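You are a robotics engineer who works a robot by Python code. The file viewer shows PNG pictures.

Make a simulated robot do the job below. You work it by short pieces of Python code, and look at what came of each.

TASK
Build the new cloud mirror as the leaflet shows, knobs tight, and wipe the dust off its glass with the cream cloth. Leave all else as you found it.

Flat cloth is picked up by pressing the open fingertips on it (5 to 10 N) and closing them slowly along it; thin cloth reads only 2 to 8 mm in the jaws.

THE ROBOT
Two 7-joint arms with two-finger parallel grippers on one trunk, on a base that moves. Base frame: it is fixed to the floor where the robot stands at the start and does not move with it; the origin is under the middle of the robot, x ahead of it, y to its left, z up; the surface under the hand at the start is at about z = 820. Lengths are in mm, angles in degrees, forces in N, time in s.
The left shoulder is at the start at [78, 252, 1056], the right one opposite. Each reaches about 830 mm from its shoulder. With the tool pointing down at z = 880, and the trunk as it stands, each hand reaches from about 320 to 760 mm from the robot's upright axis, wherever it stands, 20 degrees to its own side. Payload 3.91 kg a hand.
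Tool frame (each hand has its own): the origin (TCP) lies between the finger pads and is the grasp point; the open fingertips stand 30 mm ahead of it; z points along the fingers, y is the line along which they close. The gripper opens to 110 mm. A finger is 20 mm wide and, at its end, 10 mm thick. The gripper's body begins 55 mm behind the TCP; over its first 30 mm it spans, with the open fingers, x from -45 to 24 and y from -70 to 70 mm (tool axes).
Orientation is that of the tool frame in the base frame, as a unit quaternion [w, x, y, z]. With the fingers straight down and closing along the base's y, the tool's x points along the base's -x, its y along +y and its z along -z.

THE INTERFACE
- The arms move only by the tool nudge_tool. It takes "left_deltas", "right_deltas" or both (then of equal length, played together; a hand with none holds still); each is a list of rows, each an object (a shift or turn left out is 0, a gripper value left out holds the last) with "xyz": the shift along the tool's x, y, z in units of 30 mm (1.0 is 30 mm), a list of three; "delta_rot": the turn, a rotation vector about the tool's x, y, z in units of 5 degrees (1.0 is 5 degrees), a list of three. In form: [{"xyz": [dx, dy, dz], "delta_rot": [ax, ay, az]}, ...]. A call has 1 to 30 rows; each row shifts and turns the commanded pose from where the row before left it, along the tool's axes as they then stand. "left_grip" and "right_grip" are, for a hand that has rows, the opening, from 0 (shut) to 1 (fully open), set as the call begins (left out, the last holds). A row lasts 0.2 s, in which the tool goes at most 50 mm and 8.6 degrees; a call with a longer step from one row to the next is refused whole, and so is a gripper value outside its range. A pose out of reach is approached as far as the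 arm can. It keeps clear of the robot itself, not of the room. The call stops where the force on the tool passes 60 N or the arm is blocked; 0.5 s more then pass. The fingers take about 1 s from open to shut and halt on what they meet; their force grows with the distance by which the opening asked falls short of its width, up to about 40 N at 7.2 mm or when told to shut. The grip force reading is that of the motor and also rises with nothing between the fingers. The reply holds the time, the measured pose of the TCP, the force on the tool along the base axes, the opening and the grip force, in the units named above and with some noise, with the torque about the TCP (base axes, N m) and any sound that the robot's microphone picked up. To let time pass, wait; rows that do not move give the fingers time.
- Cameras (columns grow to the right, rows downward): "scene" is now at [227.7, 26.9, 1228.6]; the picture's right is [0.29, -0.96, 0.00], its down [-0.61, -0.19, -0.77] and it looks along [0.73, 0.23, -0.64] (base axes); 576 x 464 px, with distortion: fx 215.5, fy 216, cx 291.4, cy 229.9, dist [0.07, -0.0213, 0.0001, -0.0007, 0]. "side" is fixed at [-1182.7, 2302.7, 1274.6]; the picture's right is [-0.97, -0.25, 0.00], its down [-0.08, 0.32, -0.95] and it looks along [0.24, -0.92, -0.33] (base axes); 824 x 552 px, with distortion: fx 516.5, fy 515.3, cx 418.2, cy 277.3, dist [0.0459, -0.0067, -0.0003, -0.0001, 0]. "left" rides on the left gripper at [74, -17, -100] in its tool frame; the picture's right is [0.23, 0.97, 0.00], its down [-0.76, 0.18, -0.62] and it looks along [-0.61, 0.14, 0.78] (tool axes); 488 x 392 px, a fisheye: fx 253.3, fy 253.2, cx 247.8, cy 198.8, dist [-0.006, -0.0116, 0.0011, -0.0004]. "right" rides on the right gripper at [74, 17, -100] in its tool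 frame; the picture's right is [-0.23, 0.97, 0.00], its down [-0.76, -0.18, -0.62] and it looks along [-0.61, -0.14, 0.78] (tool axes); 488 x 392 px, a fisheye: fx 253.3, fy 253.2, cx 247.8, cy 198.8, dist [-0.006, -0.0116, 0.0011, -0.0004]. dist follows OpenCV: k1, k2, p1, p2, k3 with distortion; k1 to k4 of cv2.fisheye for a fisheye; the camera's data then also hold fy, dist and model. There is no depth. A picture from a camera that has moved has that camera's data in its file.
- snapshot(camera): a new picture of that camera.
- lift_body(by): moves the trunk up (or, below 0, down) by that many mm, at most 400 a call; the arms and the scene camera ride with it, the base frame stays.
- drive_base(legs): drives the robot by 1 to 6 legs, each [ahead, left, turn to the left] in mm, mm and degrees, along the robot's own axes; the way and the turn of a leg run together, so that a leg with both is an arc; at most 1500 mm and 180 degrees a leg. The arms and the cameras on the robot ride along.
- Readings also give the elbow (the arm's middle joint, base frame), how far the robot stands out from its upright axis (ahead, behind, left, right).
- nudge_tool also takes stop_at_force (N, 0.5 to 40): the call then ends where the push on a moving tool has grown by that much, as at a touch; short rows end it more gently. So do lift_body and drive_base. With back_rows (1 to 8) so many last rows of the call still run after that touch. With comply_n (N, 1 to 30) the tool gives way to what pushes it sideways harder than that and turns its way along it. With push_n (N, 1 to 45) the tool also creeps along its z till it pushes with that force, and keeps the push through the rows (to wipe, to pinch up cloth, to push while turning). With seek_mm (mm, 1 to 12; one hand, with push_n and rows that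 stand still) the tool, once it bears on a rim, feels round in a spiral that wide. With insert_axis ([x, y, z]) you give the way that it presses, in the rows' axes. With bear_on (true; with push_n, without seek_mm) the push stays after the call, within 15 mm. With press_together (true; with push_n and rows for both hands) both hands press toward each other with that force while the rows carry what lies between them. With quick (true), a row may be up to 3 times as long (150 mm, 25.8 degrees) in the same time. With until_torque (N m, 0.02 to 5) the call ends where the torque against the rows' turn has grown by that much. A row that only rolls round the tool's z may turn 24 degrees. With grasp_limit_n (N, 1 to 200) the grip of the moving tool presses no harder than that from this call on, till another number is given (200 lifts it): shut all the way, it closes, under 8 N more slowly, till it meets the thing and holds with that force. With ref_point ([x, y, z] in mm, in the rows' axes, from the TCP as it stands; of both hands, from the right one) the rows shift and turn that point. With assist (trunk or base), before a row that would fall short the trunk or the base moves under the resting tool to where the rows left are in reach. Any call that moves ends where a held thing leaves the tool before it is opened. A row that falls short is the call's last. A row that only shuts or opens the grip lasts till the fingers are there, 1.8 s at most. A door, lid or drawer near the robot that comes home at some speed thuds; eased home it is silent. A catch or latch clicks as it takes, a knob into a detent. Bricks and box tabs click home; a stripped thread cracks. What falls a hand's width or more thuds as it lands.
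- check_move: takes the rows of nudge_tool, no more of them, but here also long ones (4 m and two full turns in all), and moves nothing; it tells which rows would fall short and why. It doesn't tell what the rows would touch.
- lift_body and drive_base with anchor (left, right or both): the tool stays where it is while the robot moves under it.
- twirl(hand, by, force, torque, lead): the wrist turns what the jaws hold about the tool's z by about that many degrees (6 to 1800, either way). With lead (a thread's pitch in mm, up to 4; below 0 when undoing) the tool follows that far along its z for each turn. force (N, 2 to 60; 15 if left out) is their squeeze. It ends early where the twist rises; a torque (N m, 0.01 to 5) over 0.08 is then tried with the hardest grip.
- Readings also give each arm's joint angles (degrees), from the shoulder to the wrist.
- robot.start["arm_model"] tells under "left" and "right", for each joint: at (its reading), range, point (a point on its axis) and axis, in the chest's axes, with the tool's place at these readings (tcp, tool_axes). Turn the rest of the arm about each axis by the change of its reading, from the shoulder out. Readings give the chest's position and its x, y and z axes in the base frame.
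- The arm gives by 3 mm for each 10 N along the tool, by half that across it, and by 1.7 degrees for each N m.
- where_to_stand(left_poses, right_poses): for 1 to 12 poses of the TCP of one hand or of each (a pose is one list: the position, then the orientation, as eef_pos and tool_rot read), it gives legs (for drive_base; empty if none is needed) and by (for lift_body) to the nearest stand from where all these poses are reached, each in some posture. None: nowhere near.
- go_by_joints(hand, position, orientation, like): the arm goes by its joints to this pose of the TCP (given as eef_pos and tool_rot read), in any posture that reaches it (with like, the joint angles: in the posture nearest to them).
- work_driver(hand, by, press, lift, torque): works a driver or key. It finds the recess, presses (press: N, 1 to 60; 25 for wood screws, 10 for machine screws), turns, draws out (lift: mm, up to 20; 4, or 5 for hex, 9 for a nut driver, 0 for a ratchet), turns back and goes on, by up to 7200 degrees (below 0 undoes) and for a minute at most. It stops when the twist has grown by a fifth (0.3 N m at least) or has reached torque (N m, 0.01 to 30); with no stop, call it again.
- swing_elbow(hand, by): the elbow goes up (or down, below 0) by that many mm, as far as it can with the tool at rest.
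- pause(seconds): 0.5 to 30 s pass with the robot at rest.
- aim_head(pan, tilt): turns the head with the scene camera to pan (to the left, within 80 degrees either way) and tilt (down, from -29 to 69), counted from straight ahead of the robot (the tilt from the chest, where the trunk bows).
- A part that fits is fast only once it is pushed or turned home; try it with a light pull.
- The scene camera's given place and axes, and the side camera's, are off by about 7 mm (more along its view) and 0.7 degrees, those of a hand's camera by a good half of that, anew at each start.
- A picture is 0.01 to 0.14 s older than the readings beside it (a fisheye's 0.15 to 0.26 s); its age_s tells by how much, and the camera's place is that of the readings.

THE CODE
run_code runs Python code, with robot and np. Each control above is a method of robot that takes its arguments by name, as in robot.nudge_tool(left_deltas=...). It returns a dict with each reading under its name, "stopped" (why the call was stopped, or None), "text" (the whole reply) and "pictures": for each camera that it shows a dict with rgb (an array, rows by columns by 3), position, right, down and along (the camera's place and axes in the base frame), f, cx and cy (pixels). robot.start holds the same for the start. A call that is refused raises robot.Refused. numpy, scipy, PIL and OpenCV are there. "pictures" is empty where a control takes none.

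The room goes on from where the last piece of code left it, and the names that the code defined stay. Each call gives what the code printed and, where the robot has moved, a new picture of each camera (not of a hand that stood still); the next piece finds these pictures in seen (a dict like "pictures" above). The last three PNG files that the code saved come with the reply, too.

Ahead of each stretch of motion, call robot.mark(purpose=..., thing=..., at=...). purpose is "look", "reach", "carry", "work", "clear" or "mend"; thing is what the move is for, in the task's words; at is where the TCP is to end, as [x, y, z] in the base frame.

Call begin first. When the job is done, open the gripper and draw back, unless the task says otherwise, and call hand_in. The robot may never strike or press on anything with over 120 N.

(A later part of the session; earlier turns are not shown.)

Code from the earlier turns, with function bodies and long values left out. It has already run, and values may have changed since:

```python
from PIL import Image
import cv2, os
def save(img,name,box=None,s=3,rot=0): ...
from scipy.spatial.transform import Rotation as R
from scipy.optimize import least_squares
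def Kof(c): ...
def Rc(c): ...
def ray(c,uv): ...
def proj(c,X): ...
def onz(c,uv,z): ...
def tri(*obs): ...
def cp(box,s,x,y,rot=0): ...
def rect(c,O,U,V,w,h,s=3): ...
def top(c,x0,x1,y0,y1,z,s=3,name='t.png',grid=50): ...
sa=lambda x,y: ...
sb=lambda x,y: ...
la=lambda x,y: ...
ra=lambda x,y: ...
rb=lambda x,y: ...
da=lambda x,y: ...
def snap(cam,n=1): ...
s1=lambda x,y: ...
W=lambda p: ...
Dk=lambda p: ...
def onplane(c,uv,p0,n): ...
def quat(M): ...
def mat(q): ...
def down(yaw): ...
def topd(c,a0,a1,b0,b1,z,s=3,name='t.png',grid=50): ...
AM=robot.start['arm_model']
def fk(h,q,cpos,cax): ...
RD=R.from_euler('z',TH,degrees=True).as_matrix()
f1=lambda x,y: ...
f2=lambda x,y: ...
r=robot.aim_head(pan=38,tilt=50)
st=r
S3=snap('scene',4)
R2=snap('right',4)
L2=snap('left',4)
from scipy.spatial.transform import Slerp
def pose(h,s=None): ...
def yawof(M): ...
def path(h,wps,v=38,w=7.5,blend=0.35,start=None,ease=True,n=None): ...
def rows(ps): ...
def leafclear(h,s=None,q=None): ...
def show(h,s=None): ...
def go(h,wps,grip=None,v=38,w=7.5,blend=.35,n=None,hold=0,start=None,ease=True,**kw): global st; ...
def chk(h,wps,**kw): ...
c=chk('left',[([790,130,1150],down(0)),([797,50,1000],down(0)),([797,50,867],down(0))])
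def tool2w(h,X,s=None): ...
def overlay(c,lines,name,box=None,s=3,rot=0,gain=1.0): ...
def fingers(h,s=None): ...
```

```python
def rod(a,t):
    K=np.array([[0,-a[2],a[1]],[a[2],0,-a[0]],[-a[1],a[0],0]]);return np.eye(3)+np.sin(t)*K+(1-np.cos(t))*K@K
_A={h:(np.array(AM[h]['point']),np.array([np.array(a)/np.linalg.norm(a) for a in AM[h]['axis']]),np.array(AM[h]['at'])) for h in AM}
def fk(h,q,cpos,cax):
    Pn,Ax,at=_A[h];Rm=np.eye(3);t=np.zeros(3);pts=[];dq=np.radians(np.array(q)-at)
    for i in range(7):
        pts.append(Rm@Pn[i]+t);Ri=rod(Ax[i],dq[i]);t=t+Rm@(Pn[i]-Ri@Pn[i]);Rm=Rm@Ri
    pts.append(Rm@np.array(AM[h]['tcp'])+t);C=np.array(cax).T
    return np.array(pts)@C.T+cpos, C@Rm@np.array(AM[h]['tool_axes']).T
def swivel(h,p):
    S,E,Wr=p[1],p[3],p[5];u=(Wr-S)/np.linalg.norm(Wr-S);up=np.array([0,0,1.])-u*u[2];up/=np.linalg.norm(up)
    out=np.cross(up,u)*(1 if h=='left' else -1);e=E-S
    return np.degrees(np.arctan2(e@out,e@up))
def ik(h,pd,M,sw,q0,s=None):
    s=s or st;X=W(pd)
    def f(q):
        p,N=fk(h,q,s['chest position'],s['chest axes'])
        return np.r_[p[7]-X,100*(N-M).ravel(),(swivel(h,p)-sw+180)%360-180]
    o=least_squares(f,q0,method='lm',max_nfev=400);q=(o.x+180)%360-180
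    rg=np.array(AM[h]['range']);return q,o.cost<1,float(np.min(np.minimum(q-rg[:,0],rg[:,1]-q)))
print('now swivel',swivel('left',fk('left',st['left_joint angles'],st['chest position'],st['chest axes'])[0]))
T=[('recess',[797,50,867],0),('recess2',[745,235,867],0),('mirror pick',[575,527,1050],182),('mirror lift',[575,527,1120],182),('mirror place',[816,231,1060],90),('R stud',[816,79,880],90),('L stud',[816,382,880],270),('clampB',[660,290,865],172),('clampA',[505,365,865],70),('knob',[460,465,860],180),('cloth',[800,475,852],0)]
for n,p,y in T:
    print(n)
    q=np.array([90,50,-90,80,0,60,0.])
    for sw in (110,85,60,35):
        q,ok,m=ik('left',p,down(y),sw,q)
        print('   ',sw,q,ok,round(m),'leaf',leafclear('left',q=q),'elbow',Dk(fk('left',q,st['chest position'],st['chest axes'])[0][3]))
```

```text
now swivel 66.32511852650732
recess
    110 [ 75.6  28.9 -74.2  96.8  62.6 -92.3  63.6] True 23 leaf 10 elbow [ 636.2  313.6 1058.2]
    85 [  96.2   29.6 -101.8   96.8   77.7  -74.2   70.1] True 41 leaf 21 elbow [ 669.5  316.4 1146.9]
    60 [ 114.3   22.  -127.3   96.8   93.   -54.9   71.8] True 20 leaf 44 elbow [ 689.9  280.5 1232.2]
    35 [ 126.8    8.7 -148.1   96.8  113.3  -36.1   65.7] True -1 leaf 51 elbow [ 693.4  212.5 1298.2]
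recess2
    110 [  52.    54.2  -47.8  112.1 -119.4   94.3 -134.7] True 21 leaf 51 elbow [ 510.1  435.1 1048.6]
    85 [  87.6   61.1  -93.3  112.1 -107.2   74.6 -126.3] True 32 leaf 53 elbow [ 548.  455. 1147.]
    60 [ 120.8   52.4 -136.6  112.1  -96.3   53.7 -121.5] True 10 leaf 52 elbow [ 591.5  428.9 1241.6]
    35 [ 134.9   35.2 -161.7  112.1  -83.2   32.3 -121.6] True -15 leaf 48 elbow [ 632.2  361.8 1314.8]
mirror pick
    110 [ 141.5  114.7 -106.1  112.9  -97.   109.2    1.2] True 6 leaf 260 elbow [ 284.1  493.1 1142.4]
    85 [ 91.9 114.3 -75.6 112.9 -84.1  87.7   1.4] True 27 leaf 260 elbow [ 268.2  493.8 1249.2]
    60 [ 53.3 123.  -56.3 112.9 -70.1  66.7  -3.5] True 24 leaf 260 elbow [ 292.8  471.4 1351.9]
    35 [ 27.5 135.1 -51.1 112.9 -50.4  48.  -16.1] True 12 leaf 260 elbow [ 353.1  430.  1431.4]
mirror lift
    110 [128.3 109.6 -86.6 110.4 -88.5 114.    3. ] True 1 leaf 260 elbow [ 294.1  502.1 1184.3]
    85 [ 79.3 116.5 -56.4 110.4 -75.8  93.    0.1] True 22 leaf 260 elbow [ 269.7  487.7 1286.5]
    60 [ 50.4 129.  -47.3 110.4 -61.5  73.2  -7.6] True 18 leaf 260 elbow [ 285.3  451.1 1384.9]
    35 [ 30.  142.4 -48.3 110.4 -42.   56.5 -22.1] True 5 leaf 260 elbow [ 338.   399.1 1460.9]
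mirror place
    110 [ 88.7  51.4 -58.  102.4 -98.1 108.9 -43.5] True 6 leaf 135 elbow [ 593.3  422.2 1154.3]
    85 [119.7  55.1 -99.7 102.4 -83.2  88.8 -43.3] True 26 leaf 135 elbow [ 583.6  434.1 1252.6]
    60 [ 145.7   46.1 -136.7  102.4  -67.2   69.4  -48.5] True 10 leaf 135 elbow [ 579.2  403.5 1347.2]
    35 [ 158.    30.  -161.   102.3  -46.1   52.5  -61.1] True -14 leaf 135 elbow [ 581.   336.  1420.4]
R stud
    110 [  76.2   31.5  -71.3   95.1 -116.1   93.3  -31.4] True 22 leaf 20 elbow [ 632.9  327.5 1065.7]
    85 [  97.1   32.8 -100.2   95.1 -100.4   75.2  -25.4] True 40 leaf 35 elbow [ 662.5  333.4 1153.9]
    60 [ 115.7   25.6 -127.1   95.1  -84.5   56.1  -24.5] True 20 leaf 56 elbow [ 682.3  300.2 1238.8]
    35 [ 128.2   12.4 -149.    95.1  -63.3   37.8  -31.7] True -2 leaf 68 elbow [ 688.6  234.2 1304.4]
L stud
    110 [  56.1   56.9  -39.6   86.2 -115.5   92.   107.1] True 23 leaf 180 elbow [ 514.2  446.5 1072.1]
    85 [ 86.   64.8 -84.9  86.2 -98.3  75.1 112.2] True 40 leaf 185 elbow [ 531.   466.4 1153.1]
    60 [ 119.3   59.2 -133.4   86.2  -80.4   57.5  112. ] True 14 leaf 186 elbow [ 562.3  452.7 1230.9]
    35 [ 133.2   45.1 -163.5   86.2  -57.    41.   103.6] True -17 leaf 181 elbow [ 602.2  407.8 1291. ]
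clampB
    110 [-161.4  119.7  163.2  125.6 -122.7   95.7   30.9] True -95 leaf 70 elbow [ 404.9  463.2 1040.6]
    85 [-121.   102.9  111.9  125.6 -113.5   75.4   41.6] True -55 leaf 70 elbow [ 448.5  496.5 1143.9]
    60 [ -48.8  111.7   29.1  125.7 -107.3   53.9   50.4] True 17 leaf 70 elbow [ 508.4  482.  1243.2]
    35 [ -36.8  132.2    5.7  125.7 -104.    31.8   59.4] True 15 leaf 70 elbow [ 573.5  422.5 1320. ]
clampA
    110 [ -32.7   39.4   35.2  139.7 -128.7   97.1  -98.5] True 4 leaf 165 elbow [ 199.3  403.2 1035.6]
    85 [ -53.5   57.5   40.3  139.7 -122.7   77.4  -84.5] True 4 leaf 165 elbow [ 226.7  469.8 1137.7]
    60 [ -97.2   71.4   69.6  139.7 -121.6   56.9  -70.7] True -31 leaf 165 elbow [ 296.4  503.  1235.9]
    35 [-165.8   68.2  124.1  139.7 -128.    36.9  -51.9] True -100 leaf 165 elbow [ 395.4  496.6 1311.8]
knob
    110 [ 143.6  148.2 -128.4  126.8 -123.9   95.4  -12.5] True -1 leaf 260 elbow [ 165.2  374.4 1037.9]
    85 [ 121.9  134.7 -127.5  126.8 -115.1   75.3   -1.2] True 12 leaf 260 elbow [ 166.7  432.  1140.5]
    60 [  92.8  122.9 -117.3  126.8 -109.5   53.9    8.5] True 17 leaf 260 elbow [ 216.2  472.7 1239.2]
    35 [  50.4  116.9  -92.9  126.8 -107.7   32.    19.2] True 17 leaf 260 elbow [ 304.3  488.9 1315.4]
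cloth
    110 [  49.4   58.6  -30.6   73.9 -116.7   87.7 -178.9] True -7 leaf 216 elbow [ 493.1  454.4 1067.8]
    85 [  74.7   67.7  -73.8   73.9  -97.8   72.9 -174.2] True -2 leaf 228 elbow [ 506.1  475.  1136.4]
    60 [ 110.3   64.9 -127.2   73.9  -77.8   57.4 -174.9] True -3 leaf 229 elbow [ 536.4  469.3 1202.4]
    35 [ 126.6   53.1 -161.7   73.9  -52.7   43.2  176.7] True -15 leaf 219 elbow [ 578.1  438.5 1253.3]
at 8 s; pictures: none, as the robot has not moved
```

```python
q0=np.array(st['left_joint angles'])
for tgt,sw in [([780,150,1130],80),([770,200,1080],85),([790,120,1050],80)]:
    q,ok,m=ik('left',tgt,down(0),sw,np.array([120,45,-105,100,-80,88,-125.]))
    print(tgt,q,ok,m)
    for t in np.linspace(0,1,9):
        qq=q0+(q-q0)*t;p,M=fk('left',qq,st['chest position'],st['chest axes'])
        print('   ',Dk(p[7]),np.round(RD.T@M[:,2]*57),'elbow',Dk(p[3]),leafclear('left',q=qq))
for via in ([[720,270,1000],[790,200,930]],[[760,200,1050],[797,80,950]],[[660,330,1100],[720,300,960],[790,200,930]]):
    chk('left',[(p,down(0)) for p in via+[[797,50,920],[797,50,867]]])
```

```text
[780, 150, 1130] [ 132.6   46.9 -103.2  108.6  -72.3   89.9 -120.2] True 25.14653886995012
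    [ 714.7  244.3 1257. ] [  0.   0. -57.] elbow [ 463.7  422.5 1421.4] 240
    [ 697.6  326.3 1251.5] [  4.  -6. -57.] elbow [ 404.   463.3 1384.1] 260
    [ 684.3  372.5 1218.8] [  7. -13. -55.] elbow [ 372.4  492.6 1326.2] 260
    [ 689.1  376.7 1174.2] [  7. -21. -52.] elbow [ 375.   508.6 1263.9] 257
    [ 710.7  343.2 1136.8] [  5. -27. -50.] elbow [ 409.2  510.5 1214.4] 217
    [ 737.3  285.1 1116.8] [  1. -29. -49.] elbow [ 464.6  498.9 1191.6] 170
    [ 757.8  221.2 1112.9] [ -3. -25. -51.] elbow [ 525.4  475.2 1202.2] 136
    [ 769.8  171.  1117.8] [ -4. -15. -55.] elbow [ 575.3  441.8 1245.1] 129
    [ 780.  150. 1130.] [ -0.  -0. -57.] elbow [ 600.7  401.1 1311.7] 141
[770, 200, 1080] [ 123.7   56.4  -99.9  113.3  -80.4   89.9 -123.8] True 25.113887440264534
    [ 714.7  244.3 1257. ] [  0.   0. -57.] elbow [ 463.7  422.5 1421.4] 240
    [ 698.5  325.2 1248.3] [  4.  -4. -57.] elbow [ 407.5  459.5 1389.5] 260
    [ 682.9  375.2 1215.2] [  6.  -9. -56.] elbow [ 373.7  487.6 1339.1] 260
    [ 681.2  388.7 1168.6] [  6. -15. -55.] elbow [ 368.   505.2 1282.2] 256
    [ 695.4  368.1 1124.3] [  4. -20. -53.] elbow [ 389.8  511.5 1232.2] 222
    [ 718.2  323.5 1093.3] [  1. -22. -53.] elbow [ 432.9  506.8 1200.8] 176
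    [ 740.2  270.  1077.8] [ -1. -20. -54.] elbow [ 486.3  492.1 1195.5] 132
    [ 756.8  224.2 1074.3] [ -2. -12. -56.] elbow [ 537.5  468.8 1218.3] 106
    [ 770.  200. 1080.] [ -0.  -0. -57.] elbow [ 574.6  438.9 1265.6] 101
[790, 120, 1050] [ 121.4   42.8 -102.8  108.6  -81.4   83.7 -115.7] True 31.302478936317016
    [ 714.7  244.3 1257. ] [  0.   0. -57.] elbow [ 463.7  422.5 1421.4] 240
    [ 702.4  328.8 1242.5] [  4.  -6. -57.] elbow [ 408.1  464.8 1380.8] 260
    [ 692.6  376.1 1200. ] [  6. -13. -55.] elbow [ 379.2  494.5 1320.6] 260
    [ 699.2  378.9 1145.1] [  6. -20. -53.] elbow [ 382.9  509.6 1255.8] 242
    [ 721.4  340.9 1096.8] [  4. -26. -51.] elbow [ 417.3  509.4 1202.2] 197
    [ 748.   275.9 1066.3] [ -0. -28. -50.] elbow [ 473.5  494.5 1173.2] 143
    [ 767.8  204.  1052.5] [ -4. -24. -52.] elbow [ 537.4  466.6 1175.7] 102
    [ 778.9  146.5 1048. ] [ -5. -14. -55.] elbow [ 594.   428.4 1209.9] 93
    [ 790.  120. 1050.] [ -0.  -0. -57.] elbow [ 630.5  382.7 1269.3] 96
left hand would fall short: row 15, 16, 17 (row 15: joint 1, 2 at its end (1 is at the shoulder); short by 31.0 mm and 0.0 degrees; another posture of the arm reaches the last pose; with assist the robot looks for a place from which the rows are in reach)
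left hand would fall short: row 12, 13, 14 (row 12: joint 1, 2 at its end (1 is at the shoulder); short by 34.0 mm and 0.0 degrees; another posture of the arm reaches the last pose; with assist the robot looks for a place from which the rows are in reach)
left hand would fall short: row 17, 18, 19 (row 17: joint 1, 2 at its end (1 is at the shoulder); short by 30.0 mm and 0.0 degrees; another posture of the arm reaches the last pose; with assist the robot looks for a place from which the rows are in reach)
at 8 s; pictures: scene, side
```

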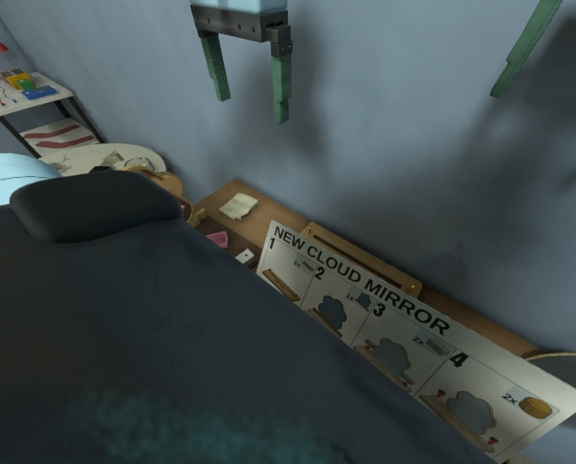

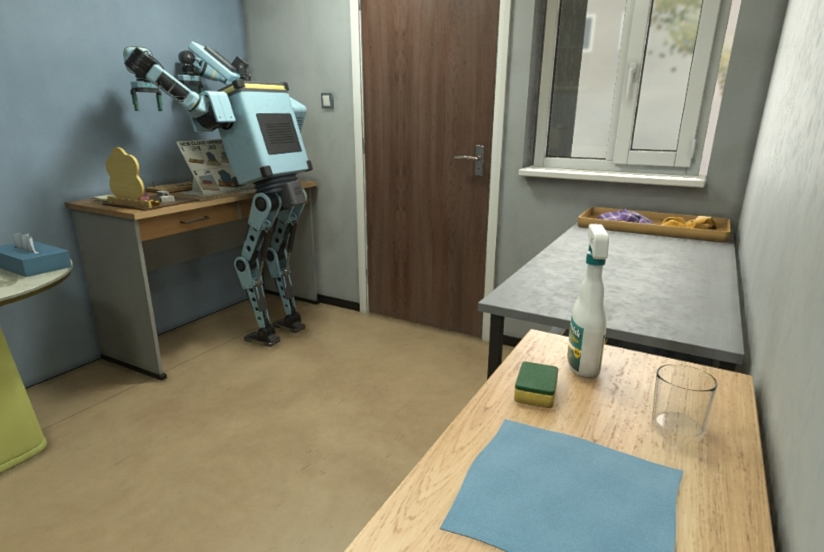

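```python
tgt=[785,110,1110]
q,ok,m=ik('left',tgt,down(0),68,np.array([130,42,-120,105,-70,80,-120.]));print(q,ok,m)
robot.mark(purpose='reach',thing='mirror base',at=list(W([797,50,867])))
st=robot.go_by_joints(hand='left',position=list(W(tgt)),orientation=quat(down(0)),like=[float(x) for x in q])
show('left')
print('swivel',swivel('left',fk('left',st['left_joint angles'],st['chest position'],st['chest axes'])[0]),st['chest position'])
L3=snap('left',3);st3=st
chk('left',[([797,55,980],down(0)),([797,50,867],down(0)),([797,240,867],down(0)),([745,240,867],down(0))])
topd(L3,660,940,-200,240,842,3.4,'a.png',20)
```

```text
[ 139.4   38.4 -115.6  107.5  -67.7   78.9 -118.6] True 30.648119844023768
Traceback (most recent call last):
  File "code16", line 5, in <module>
    st=robot.go_by_joints(hand='left',position=list(W(tgt)),orientation=quat(down(0)),like=[float(x) for x in q])
Refused: it found no way there; nothing moved
at 8 s; pictures: scene, side
```

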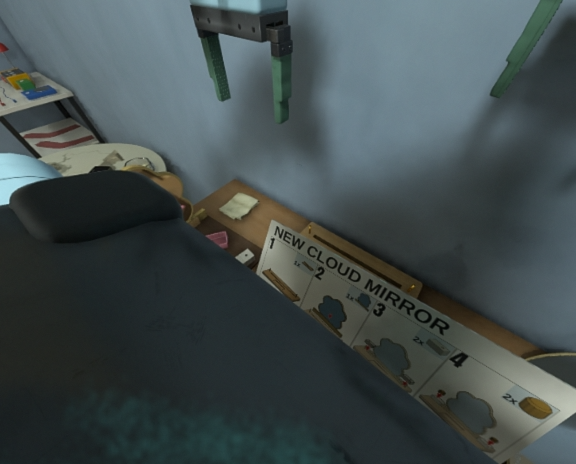

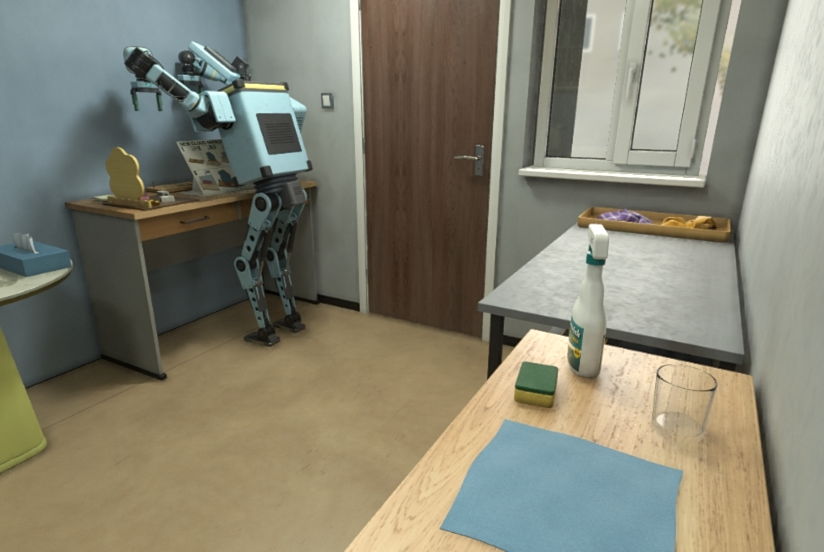

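```python
done=False
for tgt,sw in [([775,180,1090],78),([770,200,1080],85),([750,240,1090],88),([730,280,1100],90)]:
    q,ok,m=ik('left',tgt,down(0),sw,np.array([130,42,-120,105,-70,80,-120.]));print(tgt,q,ok,m)
    try:
        st=robot.go_by_joints(hand='left',position=[float(x) for x in W(tgt)],orientation=[float(x) for x in quat(down(0))],like=[float(x) for x in q]);done=True;break
    except robot.Refused as e: print(e)
if done:
    show('left')
    print('swivel',swivel('left',fk('left',st['left_joint angles'],st['chest position'],st['chest axes'])[0]),st['chest position'])
    L3=snap('left',3);st3=st
    chk('left',[([797,55,980],down(0)),([797,50,867],down(0)),([797,240,867],down(0)),([745,240,867],down(0))])
    topd(L3,660,940,-200,240,842,3.4,'a.png',20)
```

```text
[775, 180, 1090] [ 132.6   51.7 -109.7  111.9  -75.6   84.8 -122.9] True 30.16448232659843
left t 13.9 pos [ 776.   180.4 1090.5] yaw 0.2 z-axis [  0.    0.  -57.3] F [ 0.1 -0.7  0.4] T [0.0, 0.06, -0.01] open 110.0 0.0 
   q [129.8, 52.3, -105.8, 112.0, -76.9, 87.0, -122.1] elbow [ 590.1  427.5 1288.6] leaf 110 stopped None
swivel 80.45393937942919 [325.6, -156.9, 1218.1]
every row is in reach
at 14 s; pictures: scene, left, side, a.png
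```

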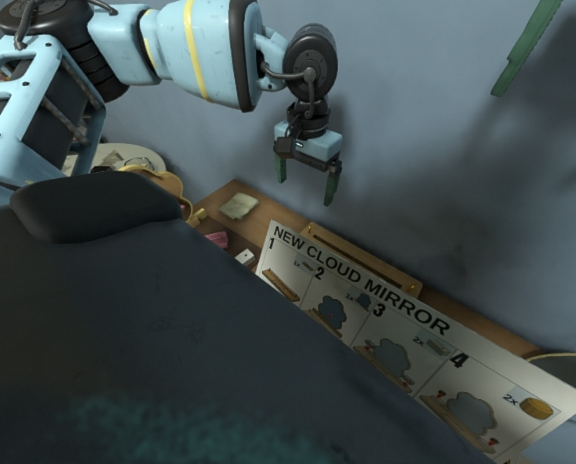

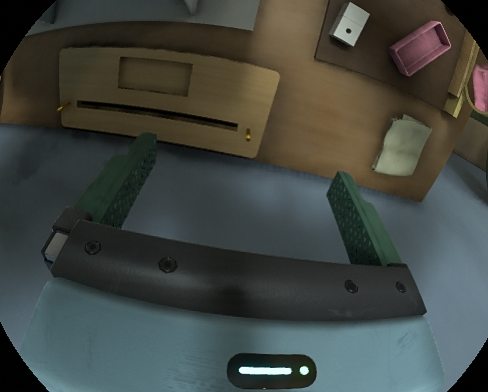

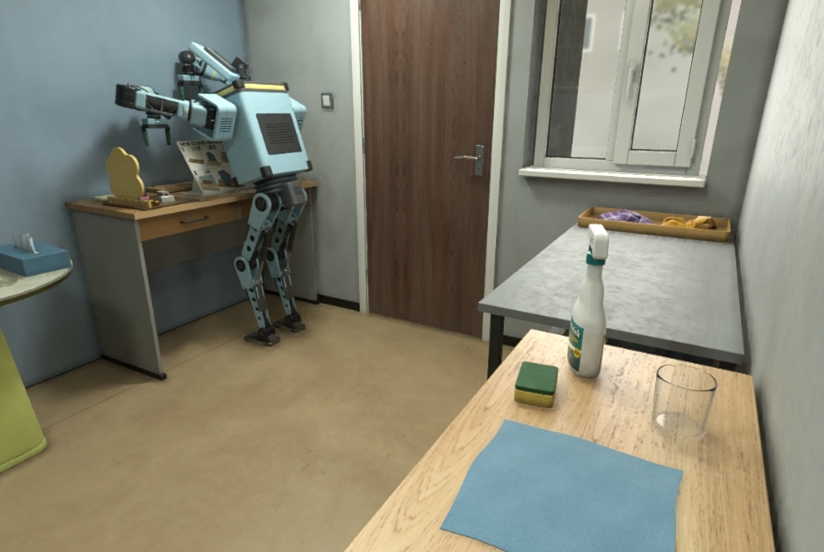

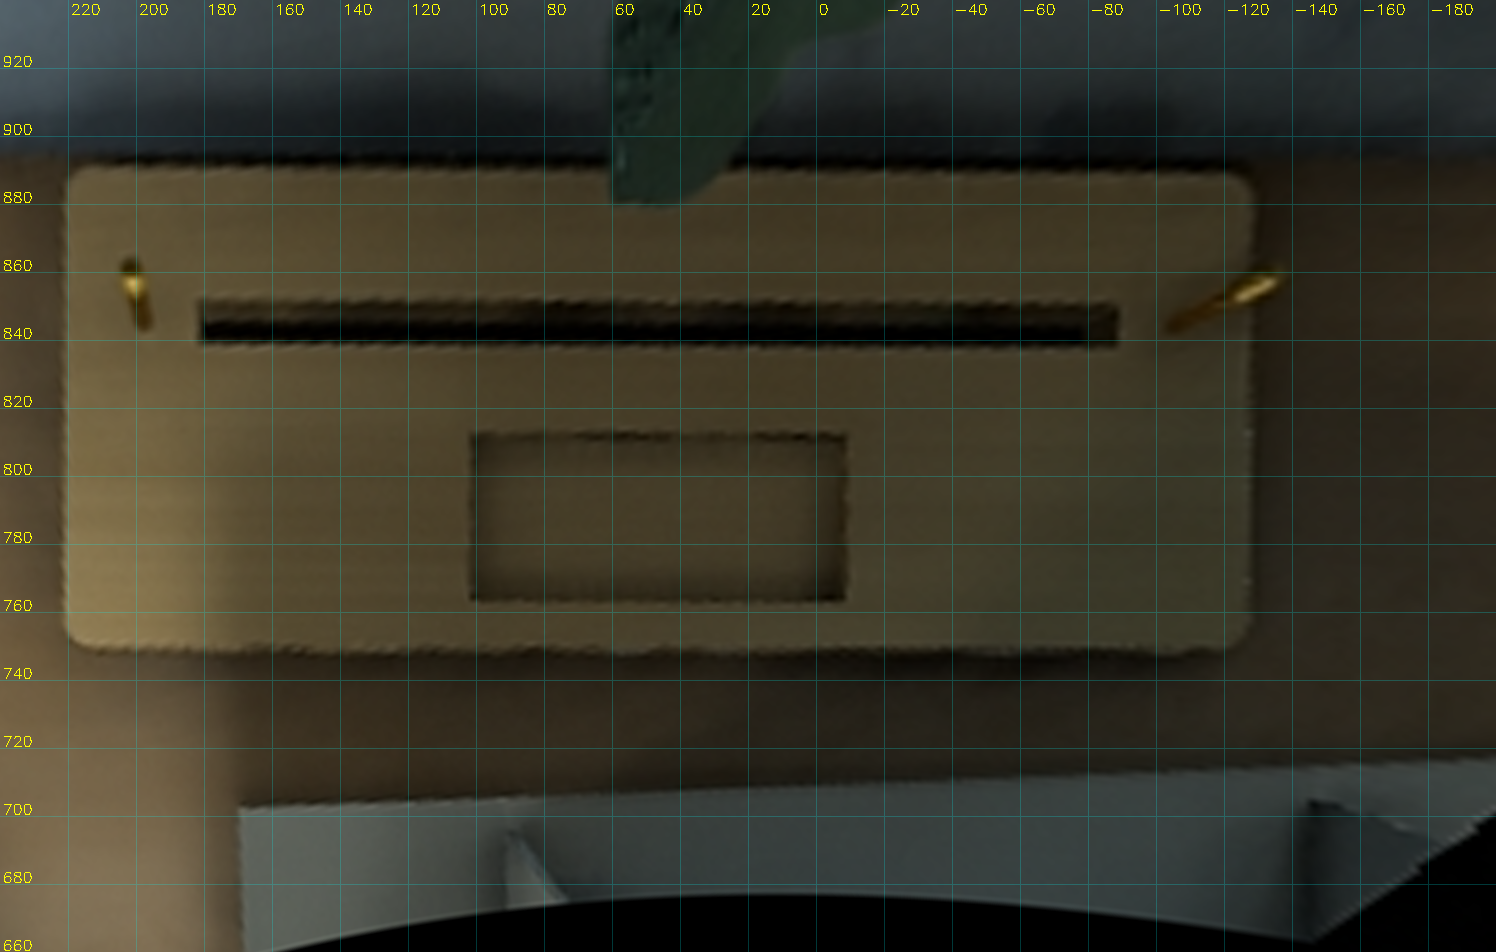

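```python
def sw(h='left'): return round(swivel(h,fk(h,st[h+'_joint angles'],st['chest position'],st['chest axes'])[0]))
go('left',[([795,80,1020],down(0)),([798,54,940],down(0))],grip=64)
print(sw(),st['chest position'])
L4=snap('left',3);st4=st
for s_ in (sw(),sw()+8,65):
    q,ok,m=ik('left',[798,54,866],down(0),s_,st['left_joint angles']);print(s_,q,m,leafclear('left',q=q))
topd(L4,700,940,-150,240,842,3.8,'a.png',20)
```

```text
left t 15.7 pos [797.4  53.4 940.9] yaw 359.6 z-axis [  0.1   0.1 -57.3] F [0.1 0.8 0.8] T [-0.01, -0.0, -0.02] open 64.1 0.1 
   q [112.6, 30.1, -110.7, 102.3, -89.6, 71.4, -108.8] elbow [ 674.   321.9 1228.4] leaf 62 stopped None
   > left joints allow a turn about the tool's z of: [60.0, -280.0]
75 [325.5, -156.8, 1218.2]
75 [ 104.1   28.  -112.5   97.   -96.5   66.5 -108.9] 34.49069771678184 30
83 [  97.8   29.8 -103.9   97.  -101.2   72.6 -109.9] 42.3982146504581 23
65 [ 111.2   24.6 -122.6   97.   -90.5   58.7 -108.3] 24.391287882999322 40
at 16 s; pictures: scene, left, side, a.png
```

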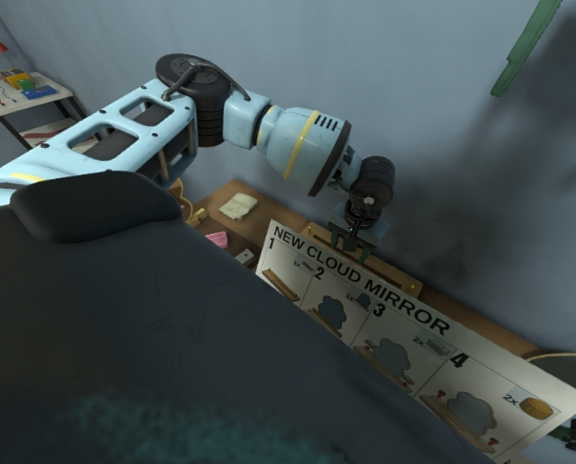

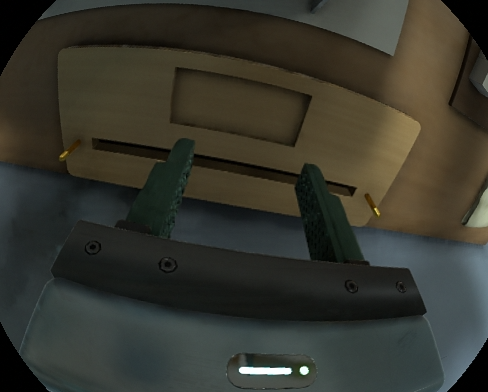

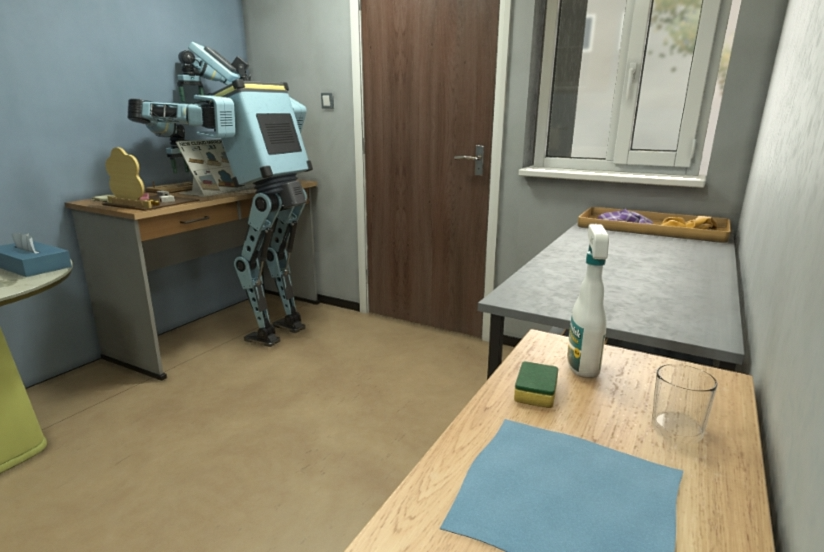

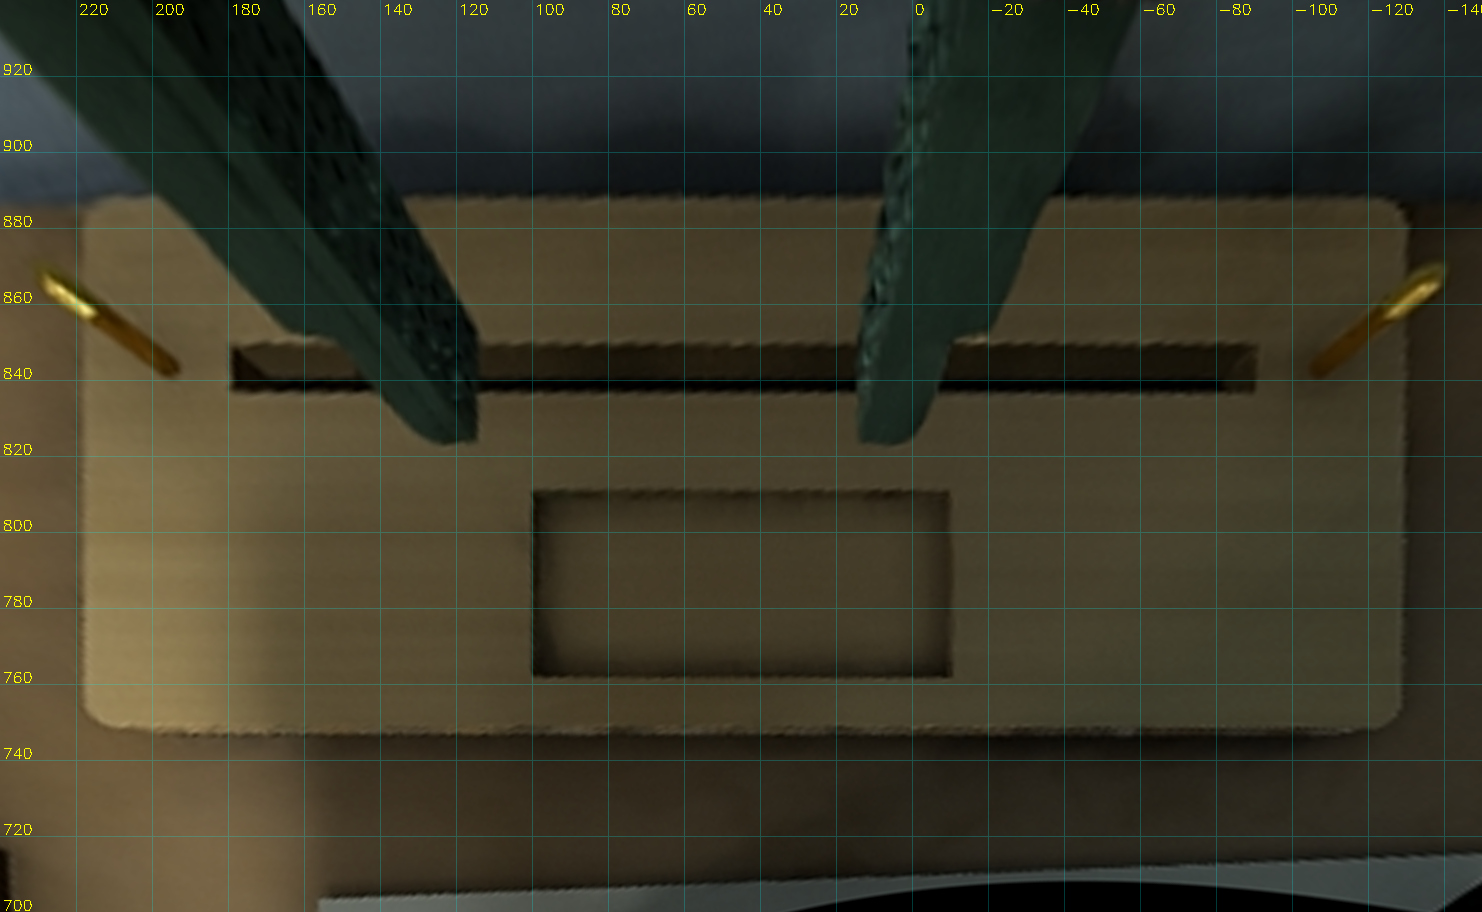

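```python
go('left',[([798.5,53,880],down(0))],v=25)
go('left',[([798.5,53,858],down(0))],v=3,ease=False,stop_at_force=5)
print(sw())
L5=snap('left',3);st5=st
topd(L5,700,940,-150,240,842,3.8,'a.png',20)
```

```text
left t 16.8 pos [798.4  54.6 878.3] yaw 0.4 z-axis [ -0.1   0.1 -57.3] F [ 0.2 -0.5  0. ] T [-0.01, 0.02, -0.01] open 64.1 0.0 
   q [106.6, 27.7, -114.0, 97.7, -94.3, 66.0, -108.5] elbow [ 681.3  308.1 1193.9] leaf 37 stopped None
   > left joints allow a turn about the tool's z of: [60.0, -280.0]
left t 18.7 pos [797.4  52.5 866.8] yaw 360.0 z-axis [  0.   -0.1 -57.3] F [-1.2 -0.9  1. ] T [0.02, 0.01, 0.0] open 64.1 0.0 
   q [105.1, 27.2, -114.4, 96.8, -95.5, 64.9, -108.7] elbow [ 683.2  306.9 1188.7] leaf 32 stopped stopped in row 7 (left hand): the force on the tool changed by as much as was asked; the commanded pose now lies on the row's line, as far along as the tool got
   > left joints allow a turn about the tool's z of: [60.0, -280.0]
   > stopped in row 7 (left hand): the force on the tool changed by as much as was asked; the commanded pose now lies on the row's line, as far along as the tool got
73
at 19 s; pictures: scene, left, side, a.png
```

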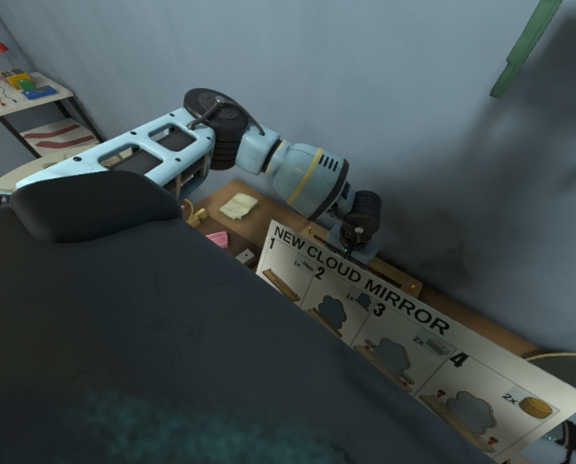

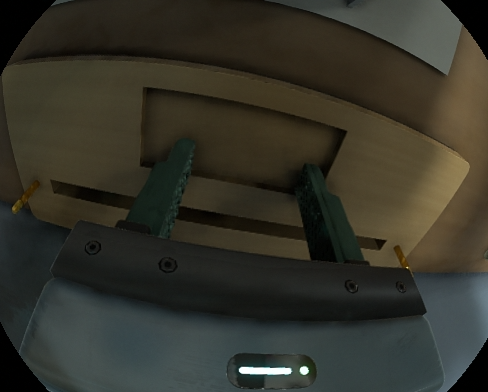

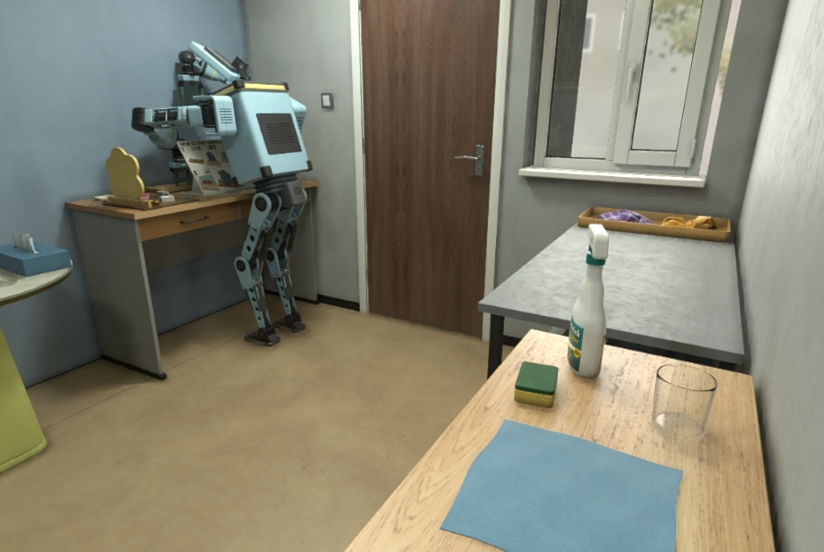

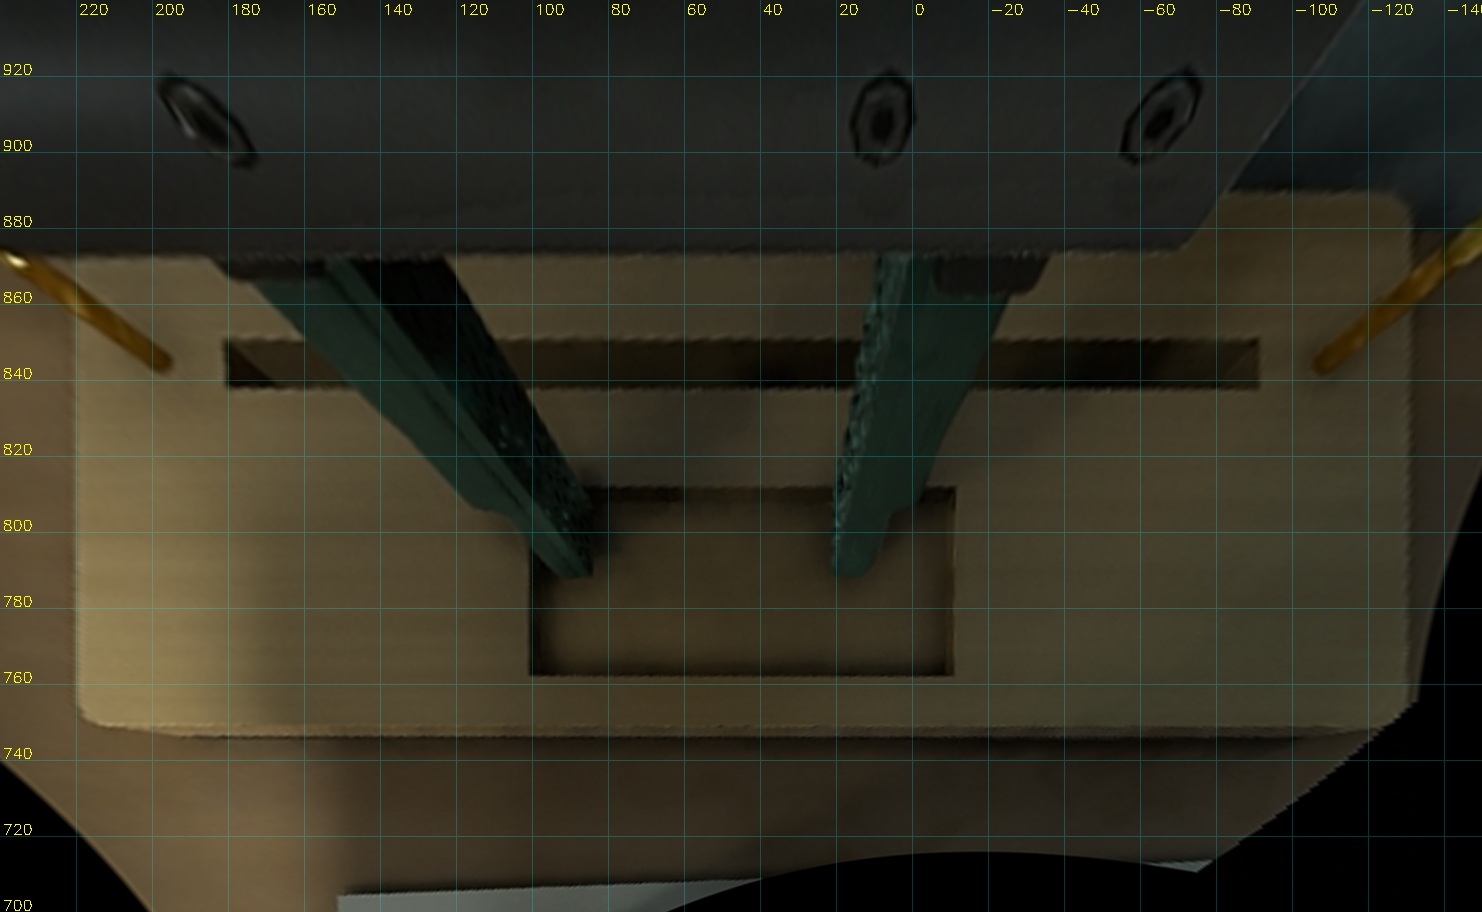

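```python
robot.mark(purpose='carry',thing='mirror base',at=list(W([797,240,867])))
p,M=pose('left')
go('left',[(p+[0,60,0],M)],v=5,ease=False,stop_at_force=20,push_n=5)
L6=snap('left',2);R3=snap('right',2)
topd(L6,700,940,-120,300,841,3.5,'a.png',20)
```

```text
left t 20.9 pos [796.3  84.2 866.4] yaw 359.6 z-axis [  0.   -1.2 -57.3] F [-0.1  0.7  0.4] T [0.03, 0.03, -0.03] open 64.2 0.1 
   q [105.3, 32.4, -114.4, 99.1, -96.0, 64.0, -112.0] elbow [ 670.5  336.7 1188. ] leaf 32 stopped stopped in row 9 (left hand): the force on the tool changed by as much as was asked; the commanded pose now lies on the row's line, as far along as the tool got
   > left joints allow a turn about the tool's z of: [60.0, -290.0]
   > stopped in row 9 (left hand): the force on the tool changed by as much as was asked; the commanded pose now lies on the row's line, as far along as the tool got
at 21 s; pictures: scene, left, side, a.png
```

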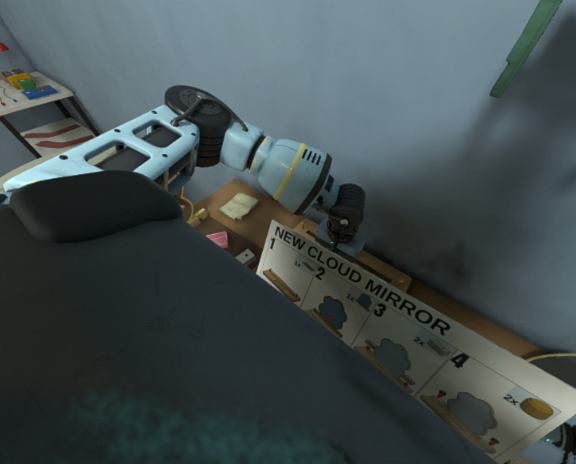

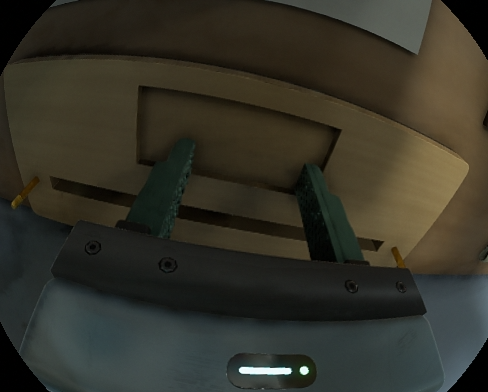

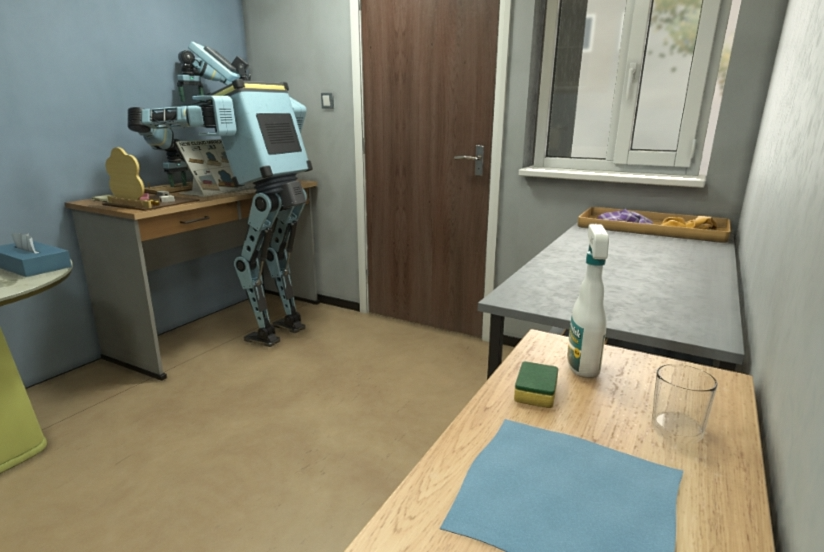

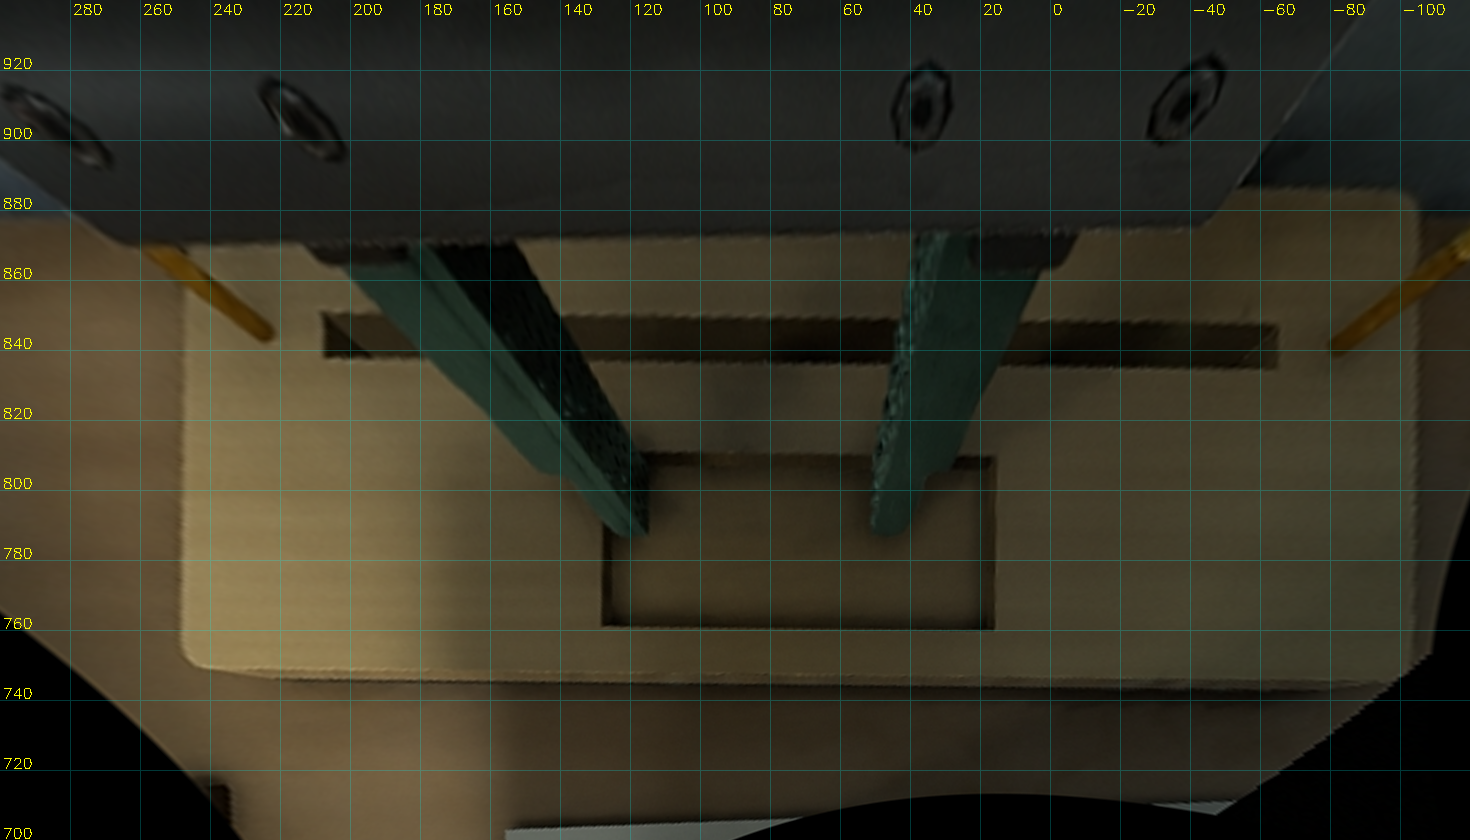

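```python
p,M=pose('left')
go('left',[(p+[0,152,0],down(0))],v=5.2,ease=False,stop_at_force=36,push_n=6)
L6=snap('left',2);R3=snap('right',2)
topd(L6,690,940,30,460,841,3.5,'a.png',20)
topd(R3,690,940,30,460,841,3.5,'b.png',20)
```

```text
left t 27.3 pos [799.5 227.5 865.4] yaw 359.4 z-axis [  0.1  -0.7 -57.3] F [ -1.8 -11.3   6.1] T [-0.14, 0.04, -0.15] open 62.6 0.1 
   q [106.0, 51.9, -115.7, 100.2, -95.7, 63.2, -130.7] elbow [ 597.5  423.8 1192.5] leaf 77 stopped None
   > left joints allow a turn about the tool's z of: [40.0, -300.0]
at 27 s; pictures: scene, left, side, a.png, b.png
```

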